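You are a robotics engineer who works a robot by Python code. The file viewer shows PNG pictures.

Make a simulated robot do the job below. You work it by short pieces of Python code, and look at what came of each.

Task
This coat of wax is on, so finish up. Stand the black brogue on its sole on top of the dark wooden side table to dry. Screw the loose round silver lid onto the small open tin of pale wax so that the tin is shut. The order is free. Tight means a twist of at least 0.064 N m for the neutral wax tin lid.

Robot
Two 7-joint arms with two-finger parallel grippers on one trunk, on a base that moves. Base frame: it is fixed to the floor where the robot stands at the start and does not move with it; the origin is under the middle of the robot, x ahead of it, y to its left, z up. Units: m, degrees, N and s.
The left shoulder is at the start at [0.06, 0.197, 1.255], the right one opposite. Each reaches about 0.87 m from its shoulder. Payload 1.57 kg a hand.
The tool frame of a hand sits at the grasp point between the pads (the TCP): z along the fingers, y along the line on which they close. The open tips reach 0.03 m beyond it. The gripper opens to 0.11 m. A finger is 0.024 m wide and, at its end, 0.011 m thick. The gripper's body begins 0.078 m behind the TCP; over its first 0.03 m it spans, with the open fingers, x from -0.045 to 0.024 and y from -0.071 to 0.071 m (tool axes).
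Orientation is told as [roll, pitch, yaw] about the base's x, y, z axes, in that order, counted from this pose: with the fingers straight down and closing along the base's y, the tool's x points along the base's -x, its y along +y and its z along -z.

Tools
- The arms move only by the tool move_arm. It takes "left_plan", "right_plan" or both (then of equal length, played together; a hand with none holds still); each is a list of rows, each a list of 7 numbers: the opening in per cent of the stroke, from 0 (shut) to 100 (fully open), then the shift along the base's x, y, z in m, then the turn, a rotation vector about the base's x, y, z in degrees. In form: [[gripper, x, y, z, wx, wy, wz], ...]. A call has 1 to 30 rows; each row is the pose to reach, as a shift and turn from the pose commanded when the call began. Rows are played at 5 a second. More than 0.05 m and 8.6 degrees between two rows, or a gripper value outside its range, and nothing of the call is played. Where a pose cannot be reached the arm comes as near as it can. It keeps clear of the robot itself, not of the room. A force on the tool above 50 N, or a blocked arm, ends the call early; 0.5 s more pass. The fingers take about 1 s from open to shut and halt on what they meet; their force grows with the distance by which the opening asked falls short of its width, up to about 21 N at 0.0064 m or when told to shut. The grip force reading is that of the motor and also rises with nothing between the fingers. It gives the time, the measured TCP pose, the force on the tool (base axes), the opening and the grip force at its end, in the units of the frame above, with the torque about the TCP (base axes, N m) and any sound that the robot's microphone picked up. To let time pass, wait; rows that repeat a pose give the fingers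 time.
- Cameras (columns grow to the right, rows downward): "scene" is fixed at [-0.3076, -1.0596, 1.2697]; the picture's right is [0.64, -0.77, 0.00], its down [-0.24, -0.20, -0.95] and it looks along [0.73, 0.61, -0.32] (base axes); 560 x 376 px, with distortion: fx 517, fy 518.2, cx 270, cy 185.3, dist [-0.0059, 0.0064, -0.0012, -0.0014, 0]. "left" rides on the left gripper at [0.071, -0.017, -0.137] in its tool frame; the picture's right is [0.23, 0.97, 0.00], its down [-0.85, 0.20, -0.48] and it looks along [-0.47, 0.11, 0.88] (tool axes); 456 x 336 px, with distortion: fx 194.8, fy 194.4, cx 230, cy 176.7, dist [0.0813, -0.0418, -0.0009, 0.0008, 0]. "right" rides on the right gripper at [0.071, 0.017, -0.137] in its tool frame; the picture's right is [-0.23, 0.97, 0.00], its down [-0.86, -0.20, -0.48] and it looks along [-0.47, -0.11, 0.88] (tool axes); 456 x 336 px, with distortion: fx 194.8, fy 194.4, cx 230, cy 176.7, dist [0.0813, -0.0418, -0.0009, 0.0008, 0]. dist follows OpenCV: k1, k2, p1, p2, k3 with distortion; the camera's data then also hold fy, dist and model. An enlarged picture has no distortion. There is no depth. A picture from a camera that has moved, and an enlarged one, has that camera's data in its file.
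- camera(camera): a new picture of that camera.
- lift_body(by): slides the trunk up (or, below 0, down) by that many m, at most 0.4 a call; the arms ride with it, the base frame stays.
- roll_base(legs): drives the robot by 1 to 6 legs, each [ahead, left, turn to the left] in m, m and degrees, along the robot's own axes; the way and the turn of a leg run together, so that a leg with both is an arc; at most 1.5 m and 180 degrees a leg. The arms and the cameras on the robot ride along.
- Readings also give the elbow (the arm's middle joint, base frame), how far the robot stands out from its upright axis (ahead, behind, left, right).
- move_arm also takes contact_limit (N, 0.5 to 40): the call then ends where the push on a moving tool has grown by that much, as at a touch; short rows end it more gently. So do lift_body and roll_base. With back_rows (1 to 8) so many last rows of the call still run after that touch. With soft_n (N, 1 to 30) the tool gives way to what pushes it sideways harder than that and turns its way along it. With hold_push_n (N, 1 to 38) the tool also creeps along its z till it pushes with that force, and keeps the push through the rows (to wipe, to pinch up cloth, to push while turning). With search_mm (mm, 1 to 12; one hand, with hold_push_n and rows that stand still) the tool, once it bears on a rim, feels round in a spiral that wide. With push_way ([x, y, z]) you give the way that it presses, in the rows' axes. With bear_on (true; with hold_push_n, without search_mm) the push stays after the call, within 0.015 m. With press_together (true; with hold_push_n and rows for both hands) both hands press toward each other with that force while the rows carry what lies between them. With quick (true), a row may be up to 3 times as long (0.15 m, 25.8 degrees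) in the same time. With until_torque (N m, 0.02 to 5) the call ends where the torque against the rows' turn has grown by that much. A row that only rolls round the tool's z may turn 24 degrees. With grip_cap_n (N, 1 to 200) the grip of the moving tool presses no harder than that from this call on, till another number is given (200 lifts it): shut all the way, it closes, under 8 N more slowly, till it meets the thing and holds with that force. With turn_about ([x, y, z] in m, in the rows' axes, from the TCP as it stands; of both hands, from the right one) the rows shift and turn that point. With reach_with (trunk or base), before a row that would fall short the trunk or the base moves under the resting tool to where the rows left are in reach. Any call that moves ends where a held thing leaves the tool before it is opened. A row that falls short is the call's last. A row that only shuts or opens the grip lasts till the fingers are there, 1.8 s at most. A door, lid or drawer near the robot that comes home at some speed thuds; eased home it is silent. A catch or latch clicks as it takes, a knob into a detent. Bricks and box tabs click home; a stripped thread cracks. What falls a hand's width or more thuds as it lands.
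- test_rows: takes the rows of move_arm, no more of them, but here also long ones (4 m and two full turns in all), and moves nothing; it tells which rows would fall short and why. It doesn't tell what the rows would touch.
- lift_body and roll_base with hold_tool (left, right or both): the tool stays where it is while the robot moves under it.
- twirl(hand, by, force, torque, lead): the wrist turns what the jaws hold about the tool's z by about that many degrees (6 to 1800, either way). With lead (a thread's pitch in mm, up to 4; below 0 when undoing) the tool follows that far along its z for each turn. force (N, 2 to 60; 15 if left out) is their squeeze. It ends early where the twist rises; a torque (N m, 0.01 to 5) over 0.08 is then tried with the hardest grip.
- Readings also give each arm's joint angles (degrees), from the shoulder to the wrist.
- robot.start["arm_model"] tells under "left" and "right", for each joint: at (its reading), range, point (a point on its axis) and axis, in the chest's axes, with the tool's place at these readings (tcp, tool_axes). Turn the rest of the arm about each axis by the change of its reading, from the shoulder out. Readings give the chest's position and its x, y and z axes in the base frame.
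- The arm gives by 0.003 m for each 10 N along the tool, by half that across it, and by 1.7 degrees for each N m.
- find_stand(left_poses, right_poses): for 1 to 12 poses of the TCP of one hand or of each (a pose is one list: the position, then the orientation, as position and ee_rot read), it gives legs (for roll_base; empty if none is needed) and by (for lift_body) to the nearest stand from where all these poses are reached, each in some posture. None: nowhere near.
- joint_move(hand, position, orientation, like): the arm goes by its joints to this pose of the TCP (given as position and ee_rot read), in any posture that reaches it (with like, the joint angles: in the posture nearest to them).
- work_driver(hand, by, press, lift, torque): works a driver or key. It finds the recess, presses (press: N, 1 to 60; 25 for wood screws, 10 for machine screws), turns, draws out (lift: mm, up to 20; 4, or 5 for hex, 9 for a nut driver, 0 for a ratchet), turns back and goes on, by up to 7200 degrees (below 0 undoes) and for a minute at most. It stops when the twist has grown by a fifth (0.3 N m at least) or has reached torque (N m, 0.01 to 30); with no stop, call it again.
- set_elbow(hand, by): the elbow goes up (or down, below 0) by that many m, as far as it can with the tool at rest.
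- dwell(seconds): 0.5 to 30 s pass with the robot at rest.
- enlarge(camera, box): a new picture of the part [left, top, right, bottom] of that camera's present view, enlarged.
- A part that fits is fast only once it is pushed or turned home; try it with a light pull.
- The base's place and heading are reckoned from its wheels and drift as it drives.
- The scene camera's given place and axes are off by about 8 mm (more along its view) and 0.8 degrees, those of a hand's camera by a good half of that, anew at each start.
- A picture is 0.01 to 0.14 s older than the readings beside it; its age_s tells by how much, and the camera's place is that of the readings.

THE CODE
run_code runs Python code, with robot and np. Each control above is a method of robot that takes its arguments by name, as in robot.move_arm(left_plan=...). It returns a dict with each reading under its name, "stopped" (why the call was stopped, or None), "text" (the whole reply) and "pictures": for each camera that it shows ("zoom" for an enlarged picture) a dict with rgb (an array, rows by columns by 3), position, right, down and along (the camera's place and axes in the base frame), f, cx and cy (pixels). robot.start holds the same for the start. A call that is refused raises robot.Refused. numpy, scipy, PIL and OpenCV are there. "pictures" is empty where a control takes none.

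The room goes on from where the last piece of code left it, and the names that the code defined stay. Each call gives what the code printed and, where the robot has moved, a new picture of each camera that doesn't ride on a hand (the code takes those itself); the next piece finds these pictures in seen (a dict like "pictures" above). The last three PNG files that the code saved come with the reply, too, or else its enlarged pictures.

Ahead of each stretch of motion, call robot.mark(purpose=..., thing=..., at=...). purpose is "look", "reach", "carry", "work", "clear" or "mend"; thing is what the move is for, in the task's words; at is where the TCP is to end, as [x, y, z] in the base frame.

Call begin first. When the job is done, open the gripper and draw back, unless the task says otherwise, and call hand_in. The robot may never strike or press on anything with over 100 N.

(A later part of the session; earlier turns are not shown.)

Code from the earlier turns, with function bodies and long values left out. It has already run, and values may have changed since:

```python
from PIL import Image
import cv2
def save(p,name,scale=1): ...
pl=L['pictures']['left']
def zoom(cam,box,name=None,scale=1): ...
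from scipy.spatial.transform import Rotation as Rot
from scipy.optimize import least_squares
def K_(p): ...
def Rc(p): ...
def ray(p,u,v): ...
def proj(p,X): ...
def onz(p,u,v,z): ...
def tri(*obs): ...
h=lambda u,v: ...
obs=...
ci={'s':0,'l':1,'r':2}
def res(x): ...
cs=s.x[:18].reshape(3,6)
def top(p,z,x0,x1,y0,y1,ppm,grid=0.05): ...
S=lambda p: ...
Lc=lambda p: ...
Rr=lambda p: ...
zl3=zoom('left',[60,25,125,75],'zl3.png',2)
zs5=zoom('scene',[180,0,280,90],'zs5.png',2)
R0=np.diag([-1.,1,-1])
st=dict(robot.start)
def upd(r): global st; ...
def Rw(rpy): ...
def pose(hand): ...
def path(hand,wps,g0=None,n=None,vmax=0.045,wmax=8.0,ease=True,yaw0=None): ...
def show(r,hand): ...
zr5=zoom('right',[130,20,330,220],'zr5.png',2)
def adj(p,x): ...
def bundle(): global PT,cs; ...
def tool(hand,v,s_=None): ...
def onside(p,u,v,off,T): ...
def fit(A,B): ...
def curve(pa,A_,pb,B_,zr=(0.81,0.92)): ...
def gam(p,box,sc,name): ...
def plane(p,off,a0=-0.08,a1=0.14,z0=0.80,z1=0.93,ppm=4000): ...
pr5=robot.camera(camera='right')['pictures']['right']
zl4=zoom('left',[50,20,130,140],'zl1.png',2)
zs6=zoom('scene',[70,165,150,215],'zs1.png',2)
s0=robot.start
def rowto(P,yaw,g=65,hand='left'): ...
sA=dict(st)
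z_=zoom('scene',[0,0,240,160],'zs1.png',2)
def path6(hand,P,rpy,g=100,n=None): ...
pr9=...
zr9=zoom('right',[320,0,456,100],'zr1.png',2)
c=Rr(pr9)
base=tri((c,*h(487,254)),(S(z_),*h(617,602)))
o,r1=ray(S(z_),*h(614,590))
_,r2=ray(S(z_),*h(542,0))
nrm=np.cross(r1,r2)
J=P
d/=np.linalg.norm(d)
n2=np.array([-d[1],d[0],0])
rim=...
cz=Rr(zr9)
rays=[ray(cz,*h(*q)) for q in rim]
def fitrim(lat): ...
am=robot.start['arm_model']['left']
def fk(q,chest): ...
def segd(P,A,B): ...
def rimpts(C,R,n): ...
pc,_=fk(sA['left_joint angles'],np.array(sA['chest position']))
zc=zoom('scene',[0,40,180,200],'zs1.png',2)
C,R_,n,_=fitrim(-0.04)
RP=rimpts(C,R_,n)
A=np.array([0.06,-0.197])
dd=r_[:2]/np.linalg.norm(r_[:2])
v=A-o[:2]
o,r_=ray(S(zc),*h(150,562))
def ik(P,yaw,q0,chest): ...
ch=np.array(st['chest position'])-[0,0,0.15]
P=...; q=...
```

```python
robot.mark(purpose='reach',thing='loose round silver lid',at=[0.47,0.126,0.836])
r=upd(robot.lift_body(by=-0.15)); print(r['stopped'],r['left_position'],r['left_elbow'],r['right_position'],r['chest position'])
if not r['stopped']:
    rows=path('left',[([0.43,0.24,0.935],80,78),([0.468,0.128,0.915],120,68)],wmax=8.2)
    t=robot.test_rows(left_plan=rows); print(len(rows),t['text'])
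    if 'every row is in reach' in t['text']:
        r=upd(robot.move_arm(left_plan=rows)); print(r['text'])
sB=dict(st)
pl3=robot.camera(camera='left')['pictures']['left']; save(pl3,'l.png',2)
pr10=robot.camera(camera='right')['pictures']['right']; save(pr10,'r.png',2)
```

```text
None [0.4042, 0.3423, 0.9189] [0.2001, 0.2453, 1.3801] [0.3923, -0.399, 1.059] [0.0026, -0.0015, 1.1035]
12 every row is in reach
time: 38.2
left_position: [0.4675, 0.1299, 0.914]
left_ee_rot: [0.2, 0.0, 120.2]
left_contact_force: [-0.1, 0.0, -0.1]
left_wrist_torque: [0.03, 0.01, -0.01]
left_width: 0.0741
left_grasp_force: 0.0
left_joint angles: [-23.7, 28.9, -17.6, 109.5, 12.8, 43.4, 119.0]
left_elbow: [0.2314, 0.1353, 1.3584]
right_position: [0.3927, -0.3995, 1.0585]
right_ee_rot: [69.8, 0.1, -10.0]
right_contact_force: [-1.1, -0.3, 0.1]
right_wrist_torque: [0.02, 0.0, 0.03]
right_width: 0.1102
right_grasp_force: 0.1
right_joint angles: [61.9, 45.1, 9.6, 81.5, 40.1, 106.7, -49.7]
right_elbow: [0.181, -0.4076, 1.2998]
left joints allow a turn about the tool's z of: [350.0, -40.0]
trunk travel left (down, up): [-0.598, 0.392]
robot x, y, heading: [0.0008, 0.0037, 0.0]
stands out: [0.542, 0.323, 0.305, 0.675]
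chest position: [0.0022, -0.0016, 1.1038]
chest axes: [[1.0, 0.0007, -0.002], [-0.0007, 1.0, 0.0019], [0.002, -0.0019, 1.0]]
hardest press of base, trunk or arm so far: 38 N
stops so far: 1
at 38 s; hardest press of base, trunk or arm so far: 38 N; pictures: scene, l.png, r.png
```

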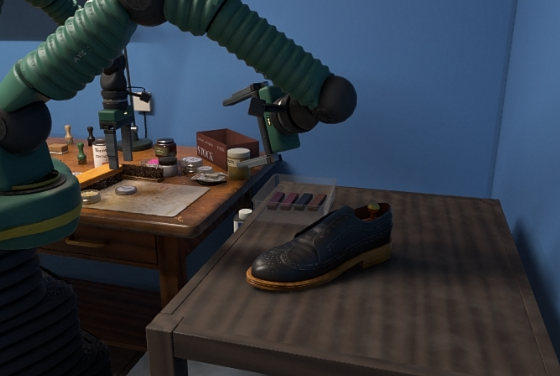

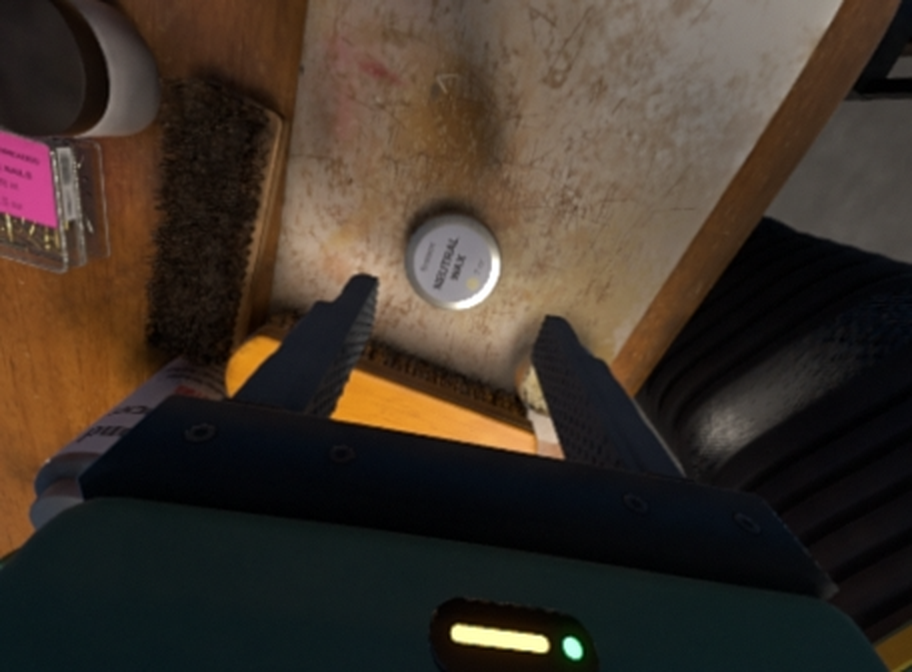

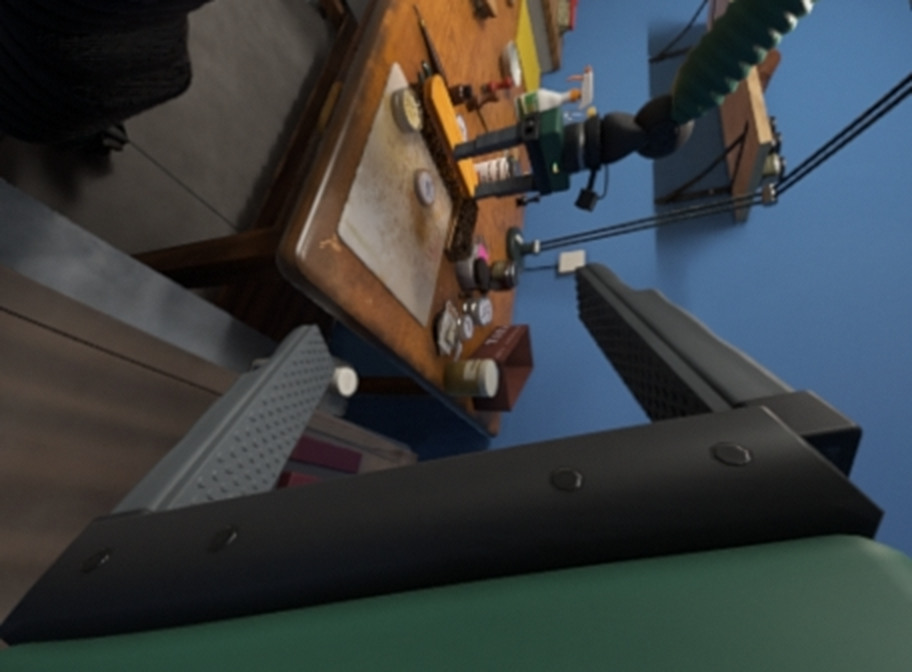

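```python
zl5=zoom('left',[175,90,295,190],'zl1.png',2)
zs8=zoom('scene',[70,145,160,210],'zs1.png',2)
zr10=zoom('right',[180,35,260,115],'zr1.png',2)
```

```text
at 38 s; hardest press of base, trunk or arm so far: 38 N; pictures: zl1.png, zs1.png, zr1.png
```

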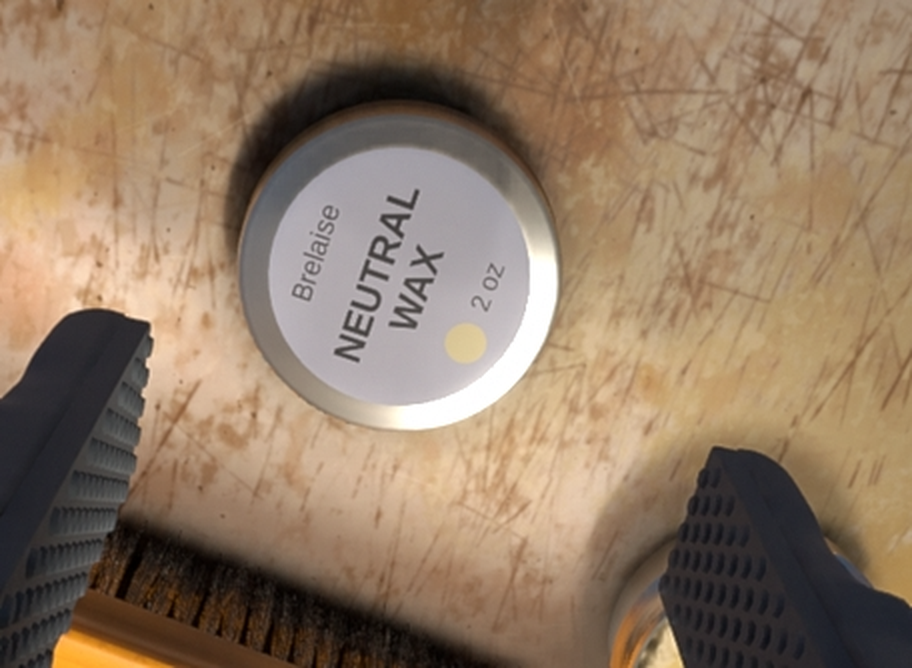

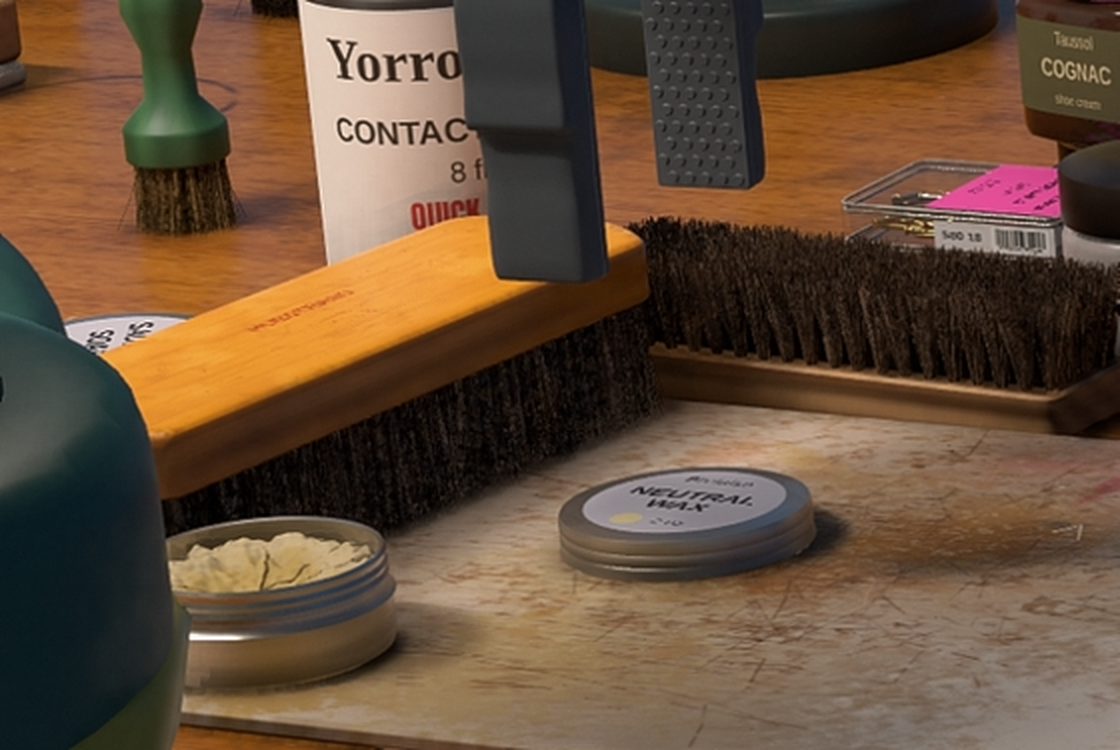

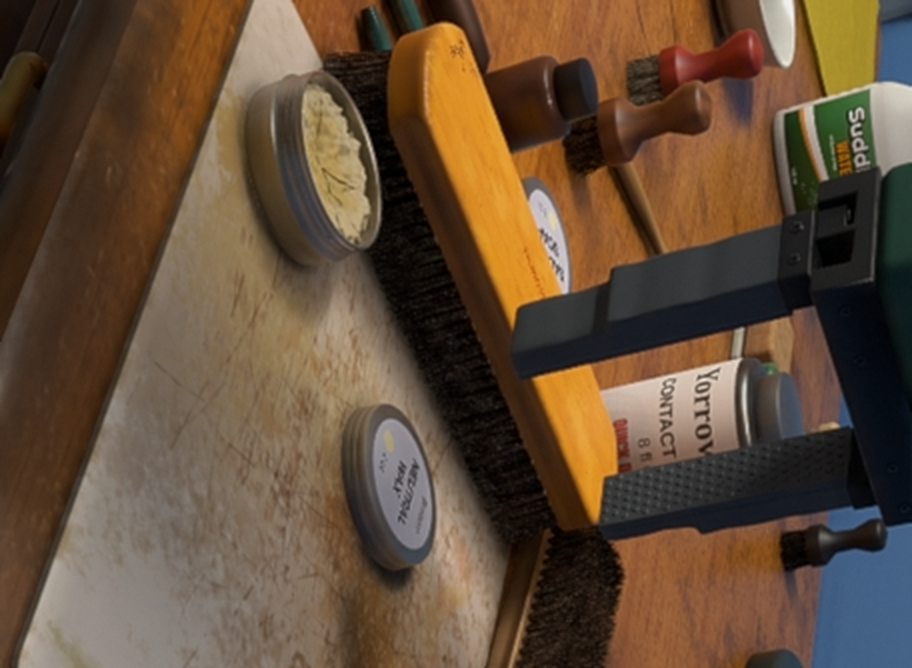

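```python
obs['dot']+= [('l',zl5,465,343),('s',zs8,626,518),('r',zr10,389,441),('l',zl4,465,485)]
obs['lid']+= [('l',zl5,401,277),('s',zs8,683,501),('r',zr10,404,481)]
obs['scr']=[('s',zs8,1082,525),('l',pl3,439,76),('r',pr5,639,194)][:2]
obs['crack']+=[('r',zr10,335,177)][:0]
fing=[('s',zs8,659,186,(-1,-1),sB,'left'),('s',zs8,748,188,(1,-1),sB,'left'),('s',zs8,607,273,(1,1),sB,'left'),
      ('r',zr10,604,477,(-1,-1),sB,'left'),('r',zr10,600,523,(1,-1),sB,'left'),('r',zr10,522,379,(1,1),sB,'left'),
      ('l',zl5,150,322,(1,-1),sB,'left'),('l',zl5,713,448,(1,1),sB,'left'),
      ('s',zs5,692,645,(1,-1),s0,'right'),('s',zs5,352,614,(1,1),s0,'right'),('s',zs5,424,607,(-1,1),s0,'right'),
      ('r',zr5,654,374,(1,1),dict(right_position=[0.5285,-0.0101,0.9854],right_ee_rot=[0,-0.1,-12.4],right_width=0.1096),'right')]
def bundle2():
    global cs,PT,fp
    names=list(obs)
    X0=np.array([tri(*[(p,*h(u,v)) for c,p,u,v in obs[n]])[0] for n in names])
    def res(x):
        cs=x[:18].reshape(3,6); fp=x[18:21]; X=x[21:].reshape(-1,3); r=[]
        for i,n in enumerate(names):
            for c,p,u,v in obs[n]:
                r+=list((proj(adj(p,cs[ci[c]]),X[i])[0]-h(u,v))/max(1.0,p['f']/700))
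        for c,p,u,v,(sx,sy),s_,hd in fing:
            P=tool(hd,(sx*fp[0],sy*(s_[hd+'_width']/2+fp[1]),fp[2]),s_); r+=list((proj(adj(p,cs[ci[c]]),P)[0]-h(u,v))/max(1.0,p['f']/700))
        r+=list((fp-[0.012,0,0.03])/[0.002,0.002,0.004])
        r+=list(cs[0,:3]/0.007)+list(cs[0,3:]/np.radians(.55))
        for k in (1,2): r+=list(cs[k,:3]/0.003)+list(cs[k,3:]/np.radians(.3))
        return np.array(r)
    s=least_squares(res,np.r_[np.zeros(18),0.012,0,0.03,X0.ravel()],loss='soft_l1',x_scale=0.003)
    cs=s.x[:18].reshape(3,6); fp=s.x[18:21]; PT=dict(zip(names,s.x[21:].reshape(-1,3)))
    print(cs[:,:3],np.degrees(cs[:,3:]),fp, np.sqrt(np.mean(s.fun**2)))
bundle2()
for n in ('lid','dot','tin','crack','matL','matR','scr','tc'): print(n,PT[n])
for c,p,u,v,(sx,sy),s_,hd in fing: print(c,(u,v),(proj(adj(p,cs[ci[c]]),tool(hd,(sx*fp[0],sy*(s_[hd+'_width']/2+fp[1]),fp[2]),s_))[0]*2+.5).round(0))
for c,p,u,v in obs['dot']: print(c,onz(adj(p,cs[ci[c]]),*h(u,v),PT['dot'][2]))
Image.fromarray(top(Lc(zl5),PT['lid'][2],0.43,0.51,0.085,0.165,8000,0.01)).save('t1.png')
Image.fromarray(top(Lc(zl3),PT['tin'][2],0.32,0.40,0.095,0.175,8000,0.01)).save('t2.png')
```

```text
[[-0.0077  0.0047  0.0008]
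 [-0.0001  0.0006  0.0015]
 [ 0.0046 -0.0016  0.0125]] [[-0.4152 -0.0205 -0.3572]
 [-0.0193 -0.2937 -0.1331]
 [-0.2117 -0.1322  0.0664]] [0.0112 0.0013 0.0309] 0.8504534201898609
lid [0.4733 0.1271 0.8142]
dot [0.4567 0.128  0.8139]
tin [0.3647 0.1354 0.8262]
crack [0.3661 0.1375 0.8178]
matL [0.3074 0.1809 0.8028]
matR [ 0.4362 -0.1156  0.8024]
scr [0.5419 0.0647 0.8028]
tc [ 0.7122 -0.2336  0.8479]
s (659, 186) [658. 181.]
s (748, 188) [746. 184.]
s (607, 273) [605. 271.]
r (604, 477) [606. 476.]
r (600, 523) [600. 524.]
r (522, 379) [521. 376.]
l (150, 322) [149. 323.]
l (713, 448) [713. 447.]
s (692, 645) [691. 645.]
s (352, 614) [354. 615.]
s (424, 607) [420. 608.]
r (654, 374) [642. 373.]
l [0.4568 0.1288 0.8139]
r [0.4569 0.1285 0.8139]
r [0.4558 0.1285 0.8139]
s [0.4557 0.1267 0.8139]
r [0.4559 0.1267 0.8139]
l [0.4566 0.1281 0.8139]
s [0.4558 0.127  0.8139]
r [0.4568 0.1273 0.8139]
l [0.4576 0.1258 0.8139]
at 38 s; hardest press of base, trunk or arm so far: 38 N; pictures: t1.png, t2.png
```

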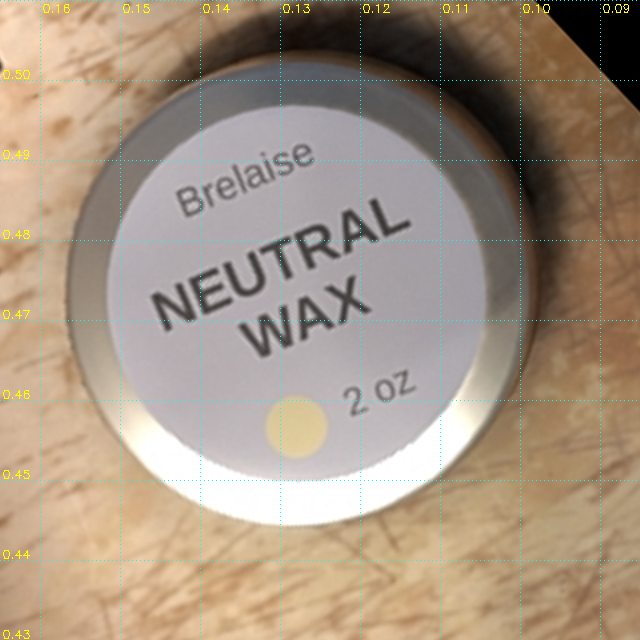

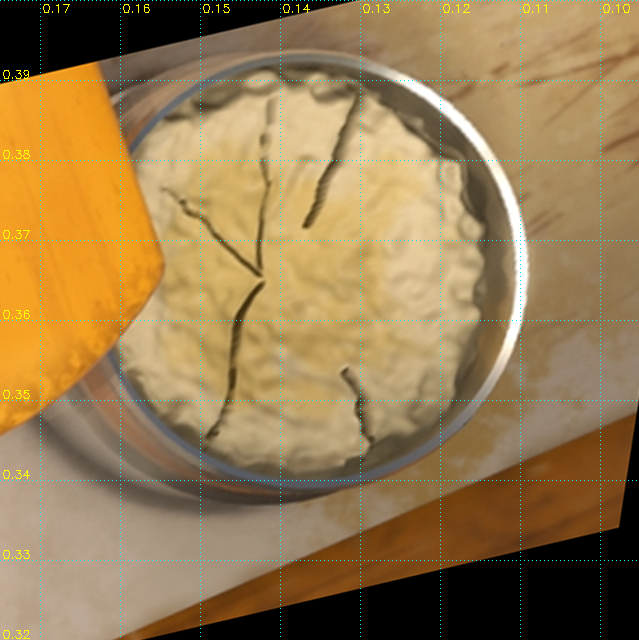

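```python
robot.mark(purpose='reach',thing='loose round silver lid',at=[0.4733,0.128,0.8355])
rows=path('left',[([0.4733,0.128,0.87],120,67),([0.4733,0.128,0.8358],120,66)],vmax=0.02)
print(len(rows))
r=upd(robot.move_arm(left_plan=rows)); show(r,'left'); sC=dict(st)
zl6=zoom('left',[165,100,295,210],'zl1.png',2)
zs9=zoom('scene',[95,165,160,208],'zs1.png',2)
zr11=zoom('right',[190,65,245,120],'zr1.png',2)
```

```text
6
stopped None t 39.8
  position [0.4744, 0.1262, 0.8353]
  ee_rot [0.0, 0.0, 119.9]
  contact_force [-0.3, 0.0, -0.2]
  wrist_torque [0.01, -0.02, -0.02]
  width 0.0728
  grasp_force 0.0
  joint angles [-21.3, 40.1, -14.2, 108.7, 16.9, 33.1, 116.0]
  elbow [0.2757, 0.1205, 1.321]
at 40 s; hardest press of base, trunk or arm so far: 38 N; pictures: scene, zl1.png, zs1.png, zr1.png
```

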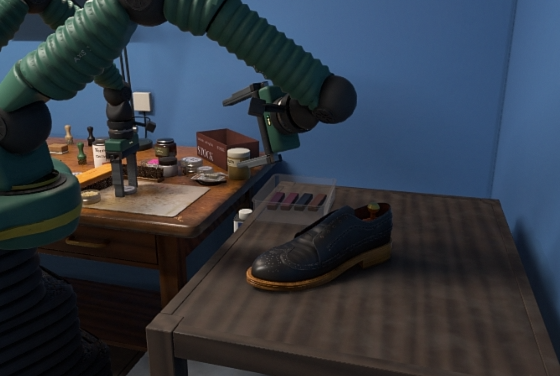

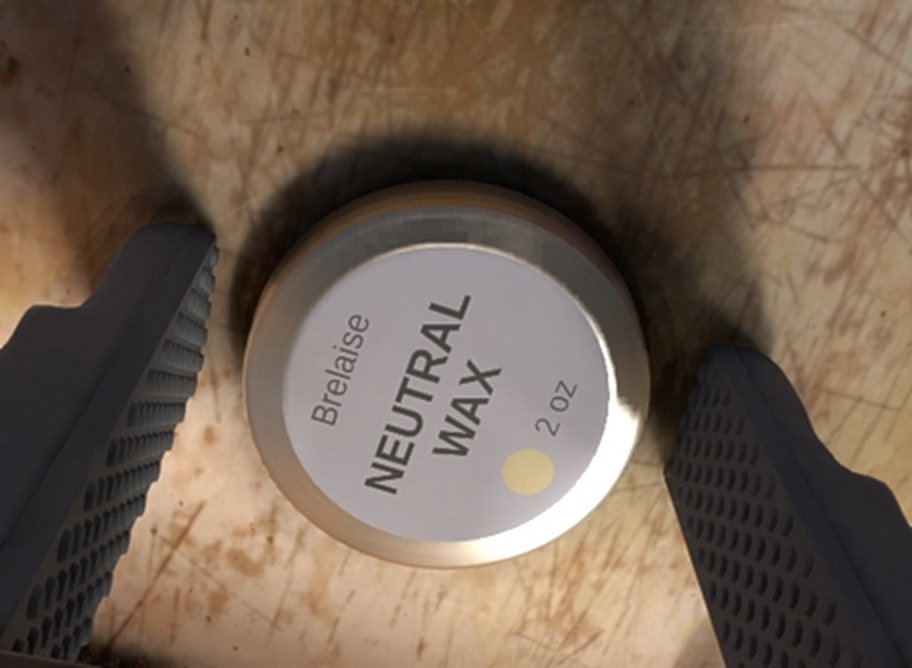

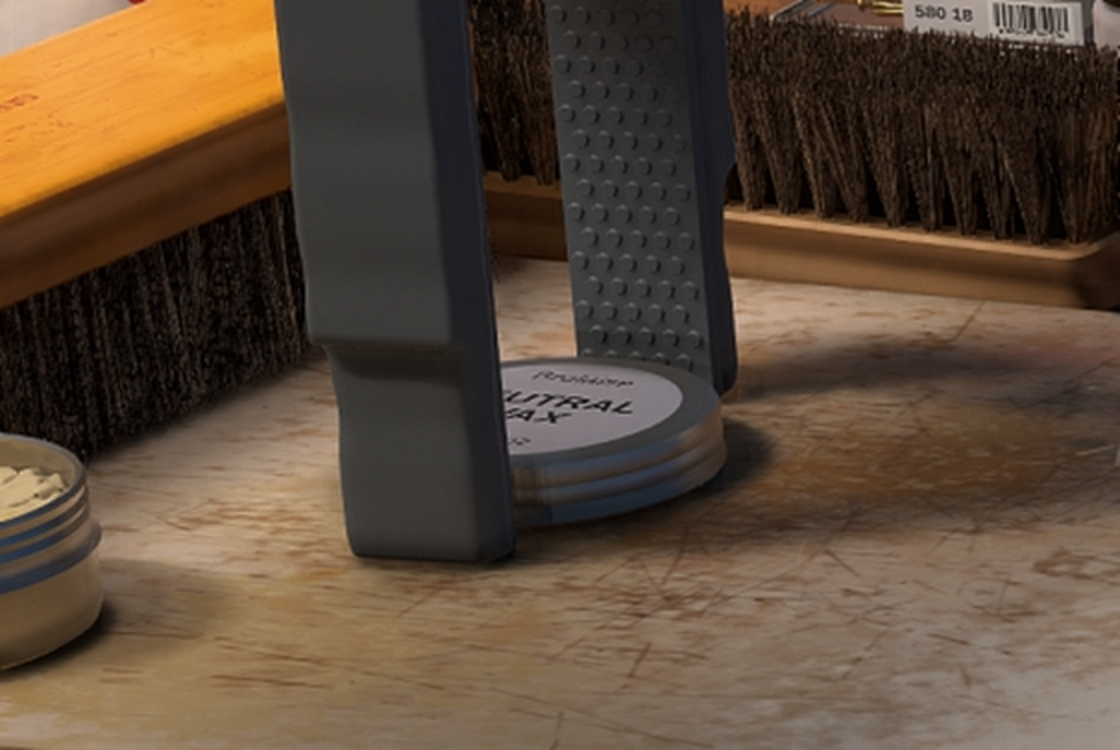

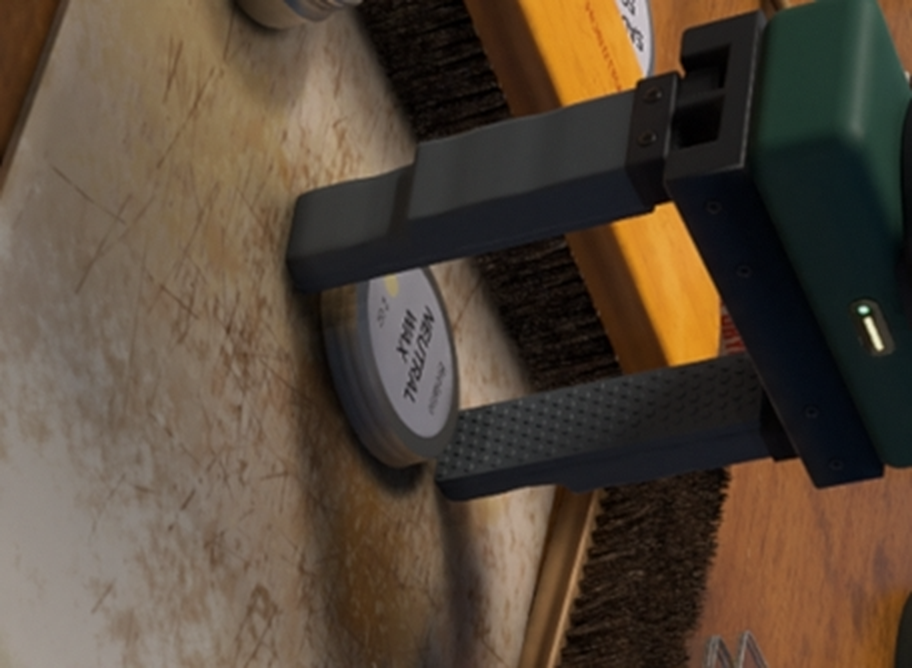

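```python
def circfit(P):
    P=np.array(P)[:,:2]; A=np.c_[2*P,np.ones(len(P))]; s=np.linalg.lstsq(A,(P**2).sum(1),rcond=None)[0]; R=np.sqrt(s[2]+s[0]**2+s[1]**2)
    return s[:2],R,np.abs(np.linalg.norm(P-s[:2],axis=1)-R).max()
def edges(p,Cc,r0,r1,z,angs=np.arange(0,360,6),sign=-1,chan=None):
    g=p['rgb'].astype('f4'); g=g.mean(2) if chan is None else chan(g); g=cv2.GaussianBlur(g,(0,0),0.7); out=[]
    rr=np.linspace(r0,r1,80)
    for a in np.radians(angs):
        P=np.c_[Cc[0]+rr*np.cos(a),Cc[1]+rr*np.sin(a),np.full(80,z)]; uv=proj(p,P).astype('f4')
        v=cv2.remap(g,uv[None,:,0].copy(),uv[None,:,1].copy(),cv2.INTER_CUBIC)[0]; dv=np.gradient(v); k=np.argmax(np.abs(dv) if sign==0 else sign*dv); out.append(P[k])
    return np.array(out)
def rfit(P):
    k=np.ones(len(P),bool)
    for i in range(6):
        c,R,_=circfit(P[k]); e=np.abs(np.linalg.norm(P[:,:2]-c,axis=1)-R); k=e<max(0.00015,np.percentile(e,65))
    return c,R,e[k].max()
def totool(P,s_=None,hand='left'):
    s_=s_ or st; return (Rw(s_[hand+'_ee_rot']).as_matrix()@R0).T@(np.array(P)-s_[hand+'_position'])
zl=PT['lid'][2]
for p in (zl5,zl6):
    c=onz(Lc(p),*h(*((401,277) if p is zl5 else (446,396))),zl)
    c,R,e=rfit(edges(Lc(p),c,0.022,0.0255,zl,sign=0)); print(c,R,e,totool(np.r_[c,zl]))
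print(tri((Lc(zl5),*h(465,343)),(Lc(zl6),*h(528,472))))
print('finger corners',[totool(onz(Lc(zl6),*h(*q),st['left_position'][2]-0.0305)) for q in [(215,233),(712,347)]])
```

```text
[0.4734 0.128 ] 0.023587708026405654 0.00014866885848515213 [-0.0021 -0.      0.0211]
[0.4728 0.1285] 0.023962566226808674 0.00017856911315582147 [-0.0028  0.0002  0.0211]
(array([0.458 , 0.1269, 0.8193]), [0.0001, 0.0001])
finger corners [array([ 0.0114, -0.0369,  0.0305]), array([0.0108, 0.0384, 0.0305])]
at 40 s; hardest press of base, trunk or arm so far: 38 N; pictures: none, as the robot has not moved
```

```python
r=upd(robot.move_arm(left_plan=[[0,-0.0009,0.0016,0,0,0,0]])); show(r,'left'); sD=dict(st)
zl7=zoom('left',[165,100,295,210])
if 0.052<r['left_width']<0.062:
    robot.mark(purpose='carry',thing='loose round silver lid',at=[0.366,0.135,0.85])
    rows=path('left',[([0.462,0.126,0.868],120,0),([0.42,0.127,0.888],120,0),([0.3665,0.134,0.885],120,0)],g0=0,vmax=0.03)
    print(len(rows))
    r=upd(robot.move_arm(left_plan=rows)); show(r,'left'); sE=dict(st)
zl8=zoom('left',[165,85,295,210],'zl1.png',2)
zs10=zoom('scene',[68,165,131,208],'zs1.png',2)
zr12=zoom('right',[185,30,245,80],'zr1.png',2)
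```

```text
stopped None t 40.8
  position [0.4742, 0.1277, 0.836]
  ee_rot [0.0, 0.1, 119.9]
  contact_force [0.4, 0.3, 0.5]
  wrist_torque [0.01, 0.05, 0.05]
  width 0.0578
  grasp_force 21.0
  joint angles [-20.9, 39.8, -14.1, 109.0, 17.0, 33.0, 115.5]
  elbow [0.2721, 0.1255, 1.3227]
7
stopped None t 42.5
  position [0.3653, 0.1345, 0.8849]
  ee_rot [0.0, 0.2, 119.9]
  contact_force [-0.3, -0.1, 0.1]
  wrist_torque [-0.01, -0.01, 0.0]
  width 0.0578
  grasp_force 21.3
  joint angles [-28.1, 19.8, -18.3, 133.6, 13.5, 27.9, 118.8]
  elbow [0.1862, 0.144, 1.3871]
at 43 s; hardest press of base, trunk or arm so far: 38 N; pictures: scene, zl1.png, zs1.png, zr1.png
```

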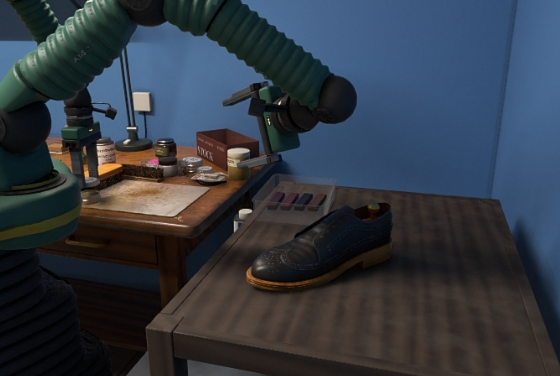

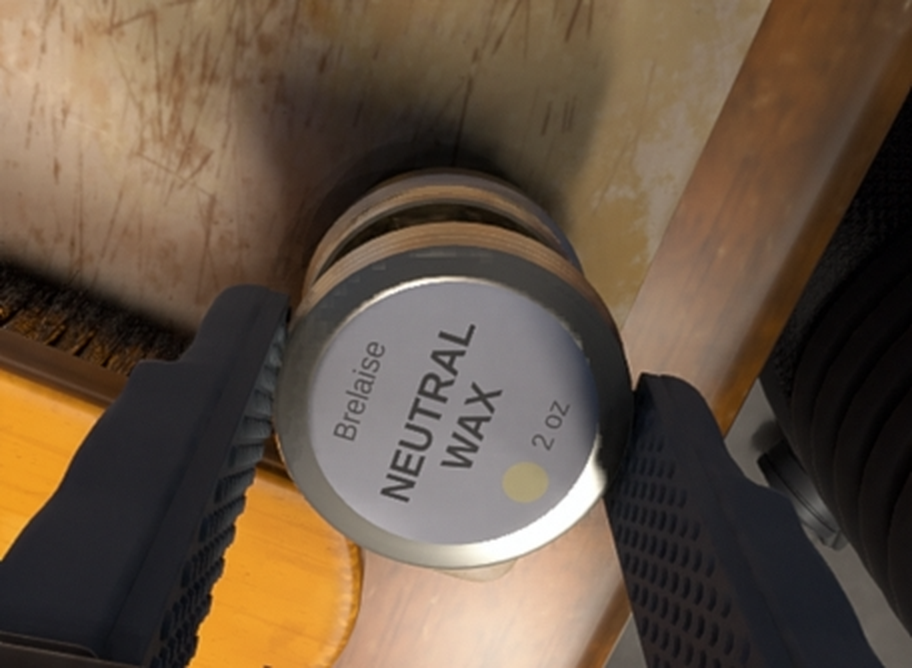

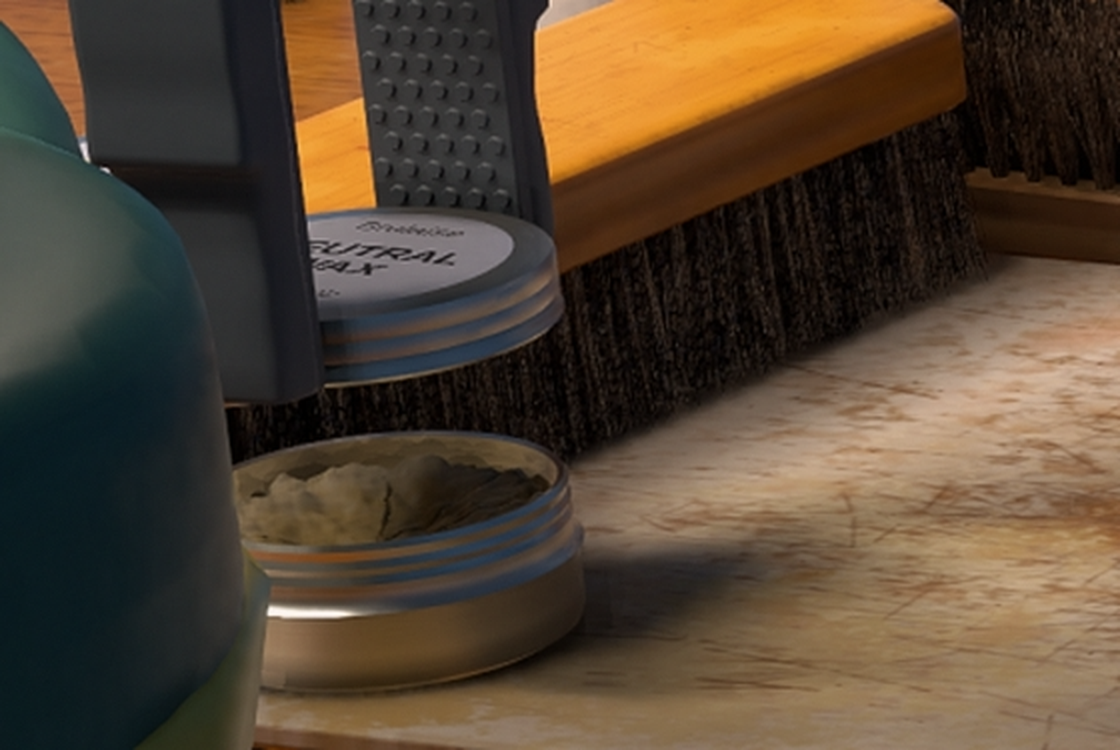

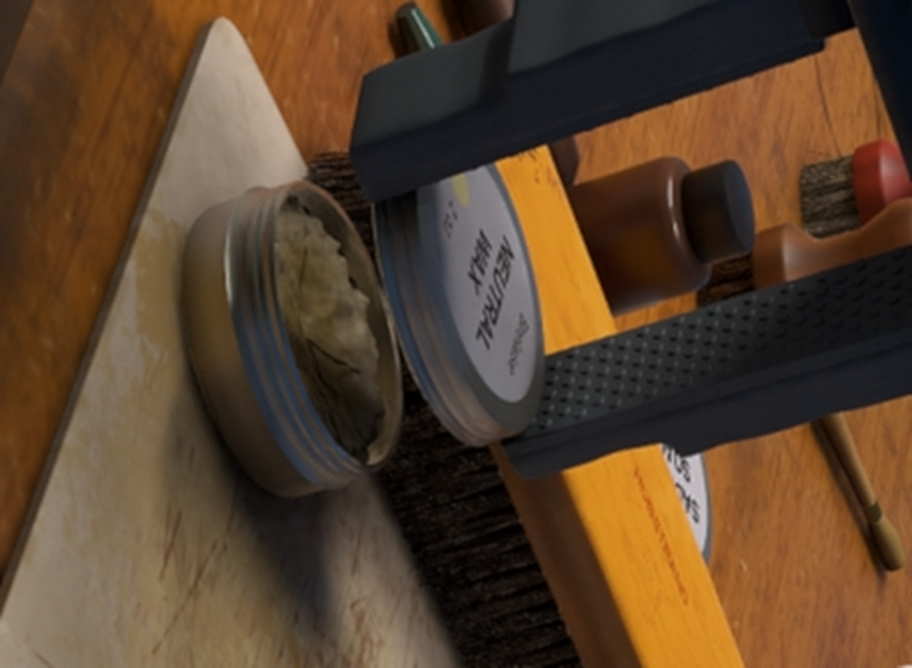

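```python
TP=np.array(st['left_position'])
zlid=TP[2]-0.0216; zrim=0.8262
out={}
ims=[]
for nm,p,la,ra in [('l',Lc(zl8),np.arange(0,360,6),np.arange(250,355,3)),('s',S(zs10),np.arange(-80,85,4),np.arange(-130,110,4)),('r',Rr(zr12),np.arange(-110,130,4),np.arange(-170,150,4))]:
    row=[]
    for z,R_ in ((zlid,0.0237),(zrim,0.0272)):
        im=top(p,z,0.325,0.405,0.095,0.175,5000,0.01)
        cv2.circle(im,(int((0.175-0.135)*5000*16),int((0.405-0.365)*5000*16)),int(R_*5000*16),(255,0,0),1,cv2.LINE_AA,4)
        row.append(im[:398,:398])
    ims.append(np.vstack(row))
Image.fromarray(np.hstack(ims)).save('t1.png')
c,R,e=rfit(edges(Lc(zl8),(0.365,0.135),0.021,0.0262,zlid,sign=0)); print('lid',c,R,e,totool(np.r_[c,zlid]))
```

```text
lid [0.3644 0.1368] 0.024057693339674984 0.00014377267851626088 [-0.0026 -0.0004  0.0216]
at 43 s; hardest press of base, trunk or arm so far: 38 N; pictures: t1.png
```

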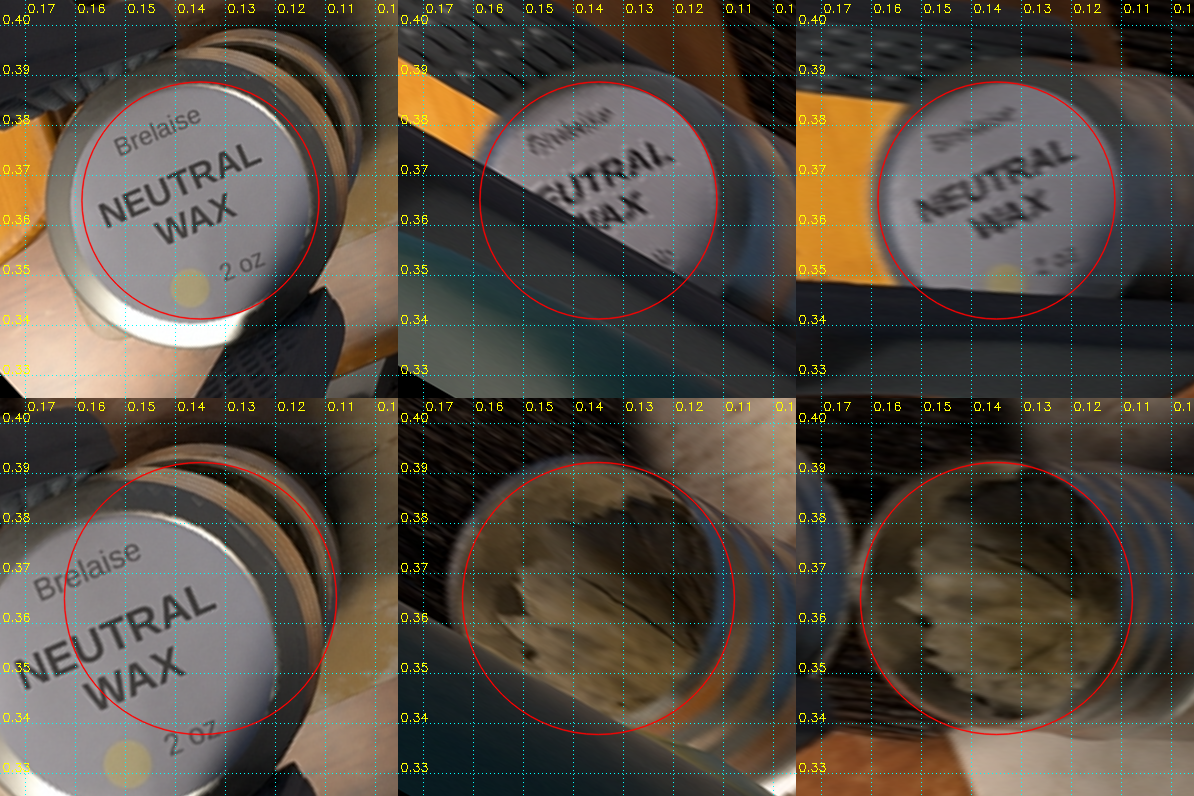

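```python
zl9=zoom('left',[195,108,275,168],'zl1.png',2)
P=edges(Lc(zl8),(0.3655,0.137),0.0243,0.029,zrim,angs=np.arange(-75,10,3),sign=1); print(np.round(np.linalg.norm(P[:,:2]-[0.3655,0.137],axis=1),4))
print(rfit(P))
P2=edges(Lc(zl3),(0.3658,0.136),0.024,0.029,zrim,angs=np.arange(-130,-20,3),sign=1); print('inner, old view',rfit(P2))
for Rin in (0.0255,0.026,0.0265):
    s=least_squares(lambda c:np.linalg.norm(P[:,:2]-c,axis=1)-Rin,[0.365,0.136],loss='soft_l1',f_scale=0.0002); print(Rin,s.x)
for nm,p,a1,a2 in [('s',S(zs10),np.arange(-110,70,4),np.arange(-30,90,3)),('r',Rr(zr12),np.arange(-100,100,4),np.arange(-10,170,3))]:
    Pl=edges(p,(0.365,0.135),0.021,0.026,zlid,angs=a1,sign=-1); print(nm,'lid',rfit(Pl))
Image.fromarray(top(Lc(pl_:=robot.camera(camera='left')['pictures']['left']),0.85,0.32,0.46,0.09,0.23,5000,0.01)).save('t1.png')
bc=tri((Lc(zl3),*h(519,430)),(S(zs6),*h(155,277)),(Rr(zr10),*h(425,112))); print('brush corner',bc)
```

```text
[0.0256 0.0258 0.0256 0.0255 0.0258 0.0258 0.0259 0.0257 0.0259 0.0259
 0.0259 0.026  0.0258 0.026  0.026  0.026  0.0261 0.027  0.0272 0.0271
 0.0271 0.0273 0.0273 0.0274 0.0273 0.0273 0.0275 0.0275 0.0275]
(array([0.3655, 0.139 ]), np.float64(0.027522488285052802), np.float64(0.0001938237925546253))
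inner, old view (array([0.3661, 0.1366]), np.float64(0.0261024742589459), np.float64(0.00013137102640673956))
0.0255 [0.3673 0.1377]
0.026 [0.3669 0.138 ]
0.0265 [0.3664 0.1384]
s lid (array([0.3649, 0.1341]), np.float64(0.023026688403697267), np.float64(0.0001524842290238533))
r lid (array([0.3654, 0.1333]), np.float64(0.023034872520464666), np.float64(0.00022428053019698732))
brush corner (array([0.3637, 0.1669, 0.8486]), [0.0007, 0.0006, 0.0012])
at 43 s; hardest press of base, trunk or arm so far: 38 N; pictures: zl1.png, t1.png
```

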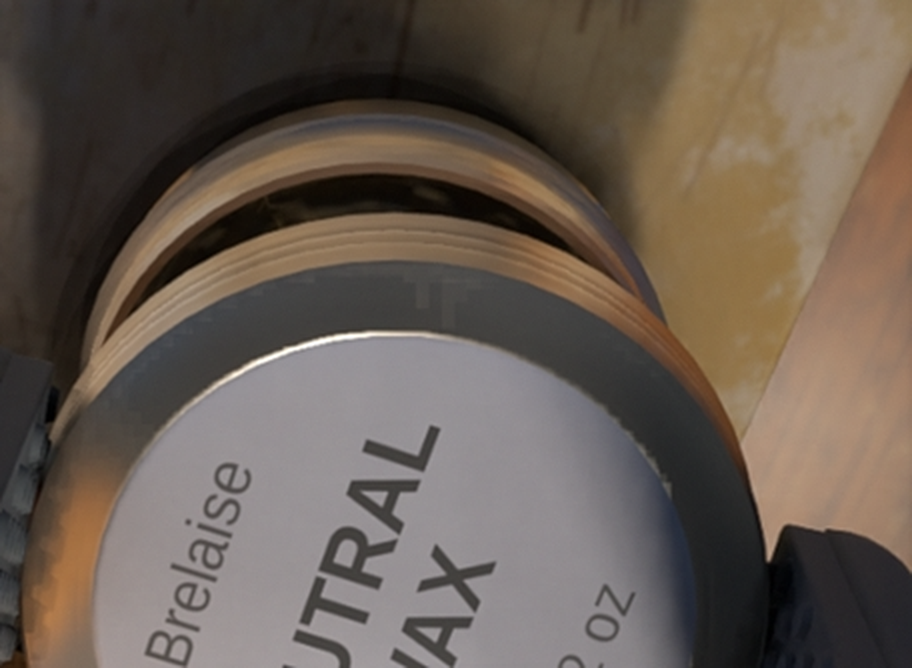

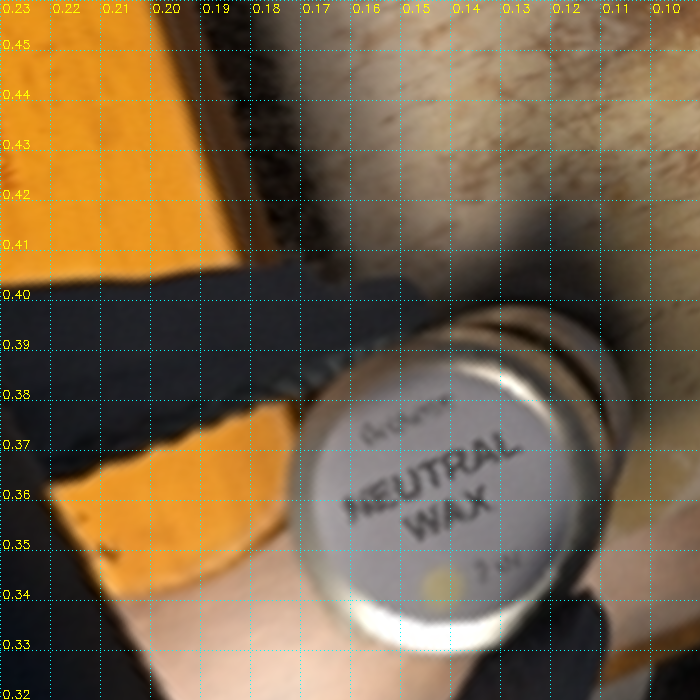

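```python
rows=path('left',[([0.3672,0.1315,0.874],120,0),([0.3670,0.1330,0.865],120,0),([0.3662,0.1357,0.8622],120,0)],g0=0,n=5)
r=upd(robot.move_arm(left_plan=rows)); show(r,'left'); sF=dict(st)
zl10=zoom('left',[185,108,280,188],'zl1.png',2)
zs11=zoom('scene',[68,170,125,208],'zs1.png',2)
zr13=zoom('right',[187,35,235,75],'zr1.png',2)
```

```text
stopped None t 43.8
  position [0.3663, 0.1355, 0.8633]
  ee_rot [0.1, 0.1, 119.9]
  contact_force [0.1, -0.3, 0.1]
  wrist_torque [0.0, 0.03, -0.03]
  width 0.0578
  grasp_force 21.0
  joint angles [-25.7, 23.9, -16.0, 133.5, 16.3, 24.1, 116.0]
  elbow [0.2049, 0.1384, 1.3729]
at 44 s; hardest press of base, trunk or arm so far: 38 N; pictures: scene, zl1.png, zs1.png, zr1.png
```

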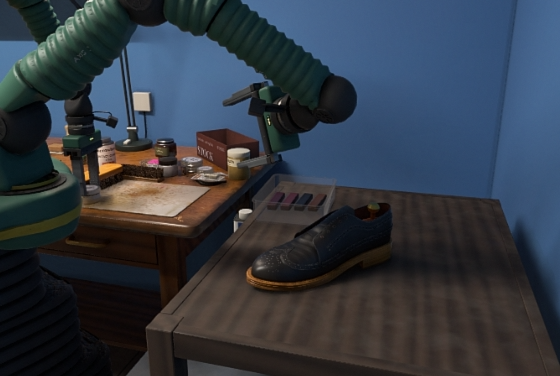

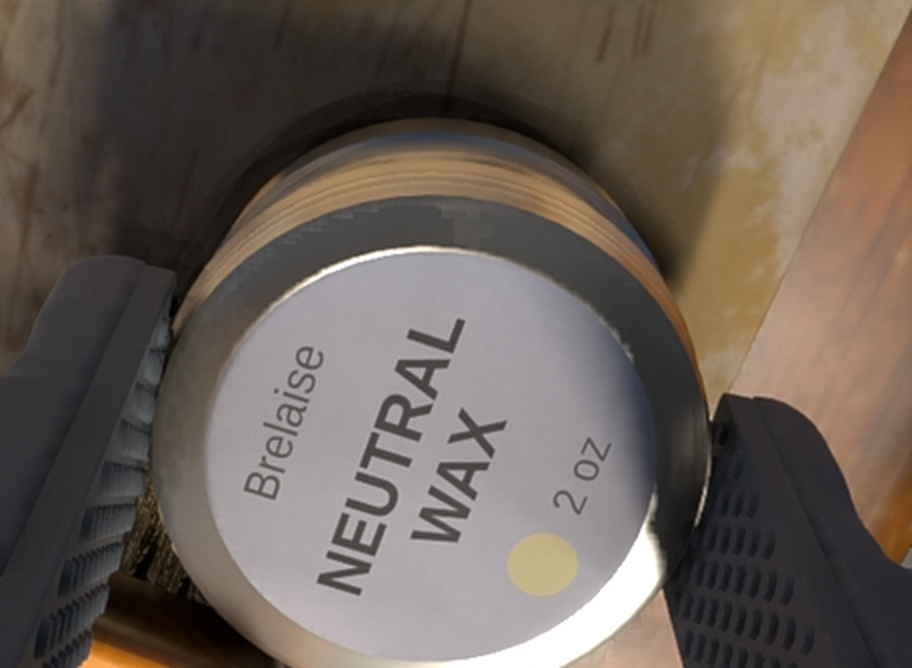

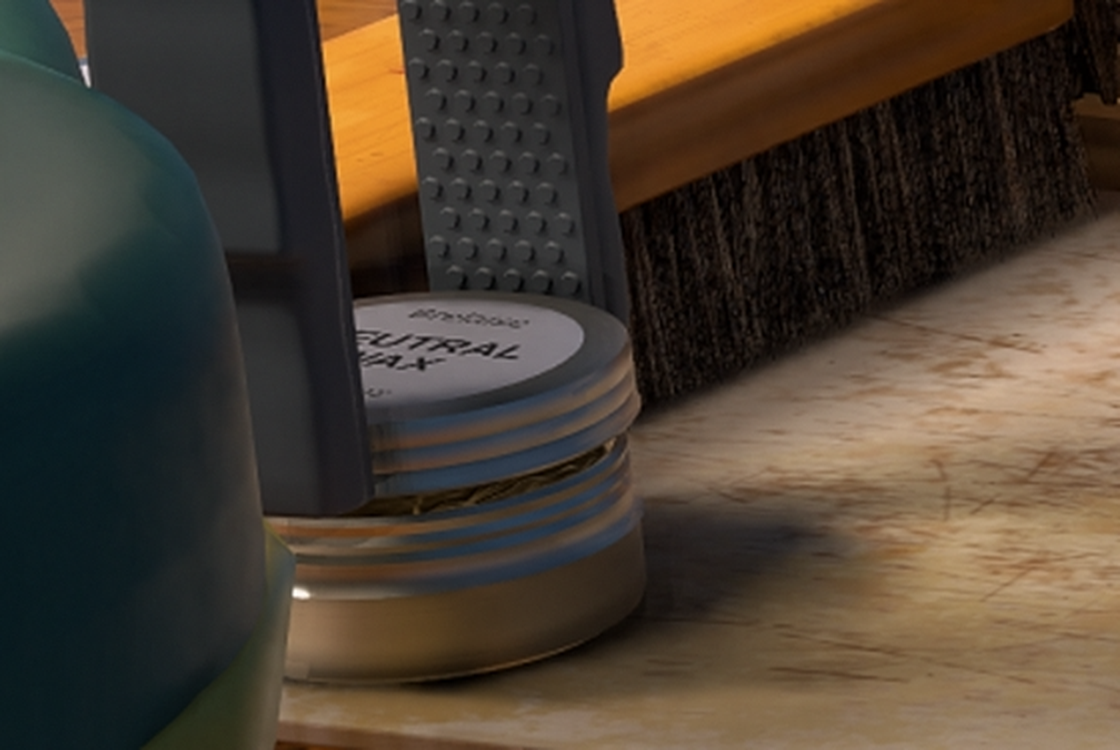

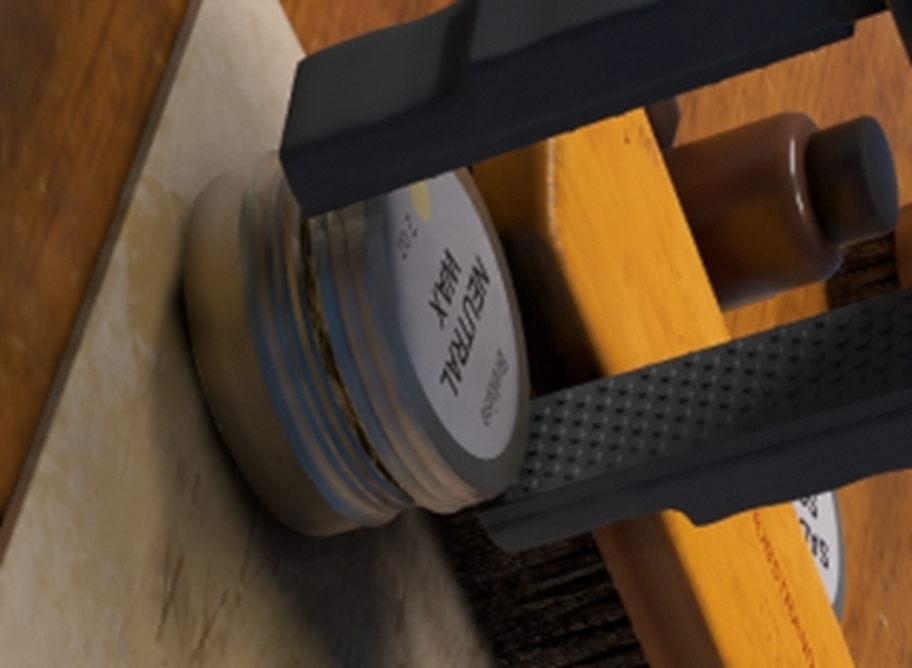

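```python
rows=[[0,-0.0002,0.0002,-0.002*i,0,0,0] for i in range(1,9)]
r=upd(robot.move_arm(left_plan=rows,contact_limit=4)); show(r,'left'); sG=dict(st); print([l for l in r['text'].split('\n') if 'sound' in l or 'heard' in l])
zl11=zoom('left',[185,108,280,188],'zl1.png',2)
zs12=zoom('scene',[68,170,125,208],'zs1.png',2)
zr14=zoom('right',[187,35,235,75],'zr1.png',2)
```

```text
stopped stopped in row 7 (left hand): the force on the tool changed by as much as was asked; the commanded pose now lies on the row's line, as far along as the tool got t 45.8
  position [0.3656, 0.1359, 0.8524]
  ee_rot [0.1, 0.1, 119.9]
  contact_force [-0.4, -0.1, 0.7]
  wrist_torque [0.03, 0.02, -0.03]
  width 0.0578
  grasp_force 20.9
  joint angles [-24.8, 25.7, -14.9, 133.5, 17.4, 22.3, 115.1]
  elbow [0.2128, 0.1374, 1.3689]
[]
at 46 s; hardest press of base, trunk or arm so far: 38 N; pictures: scene, zl1.png, zs1.png, zr1.png
```

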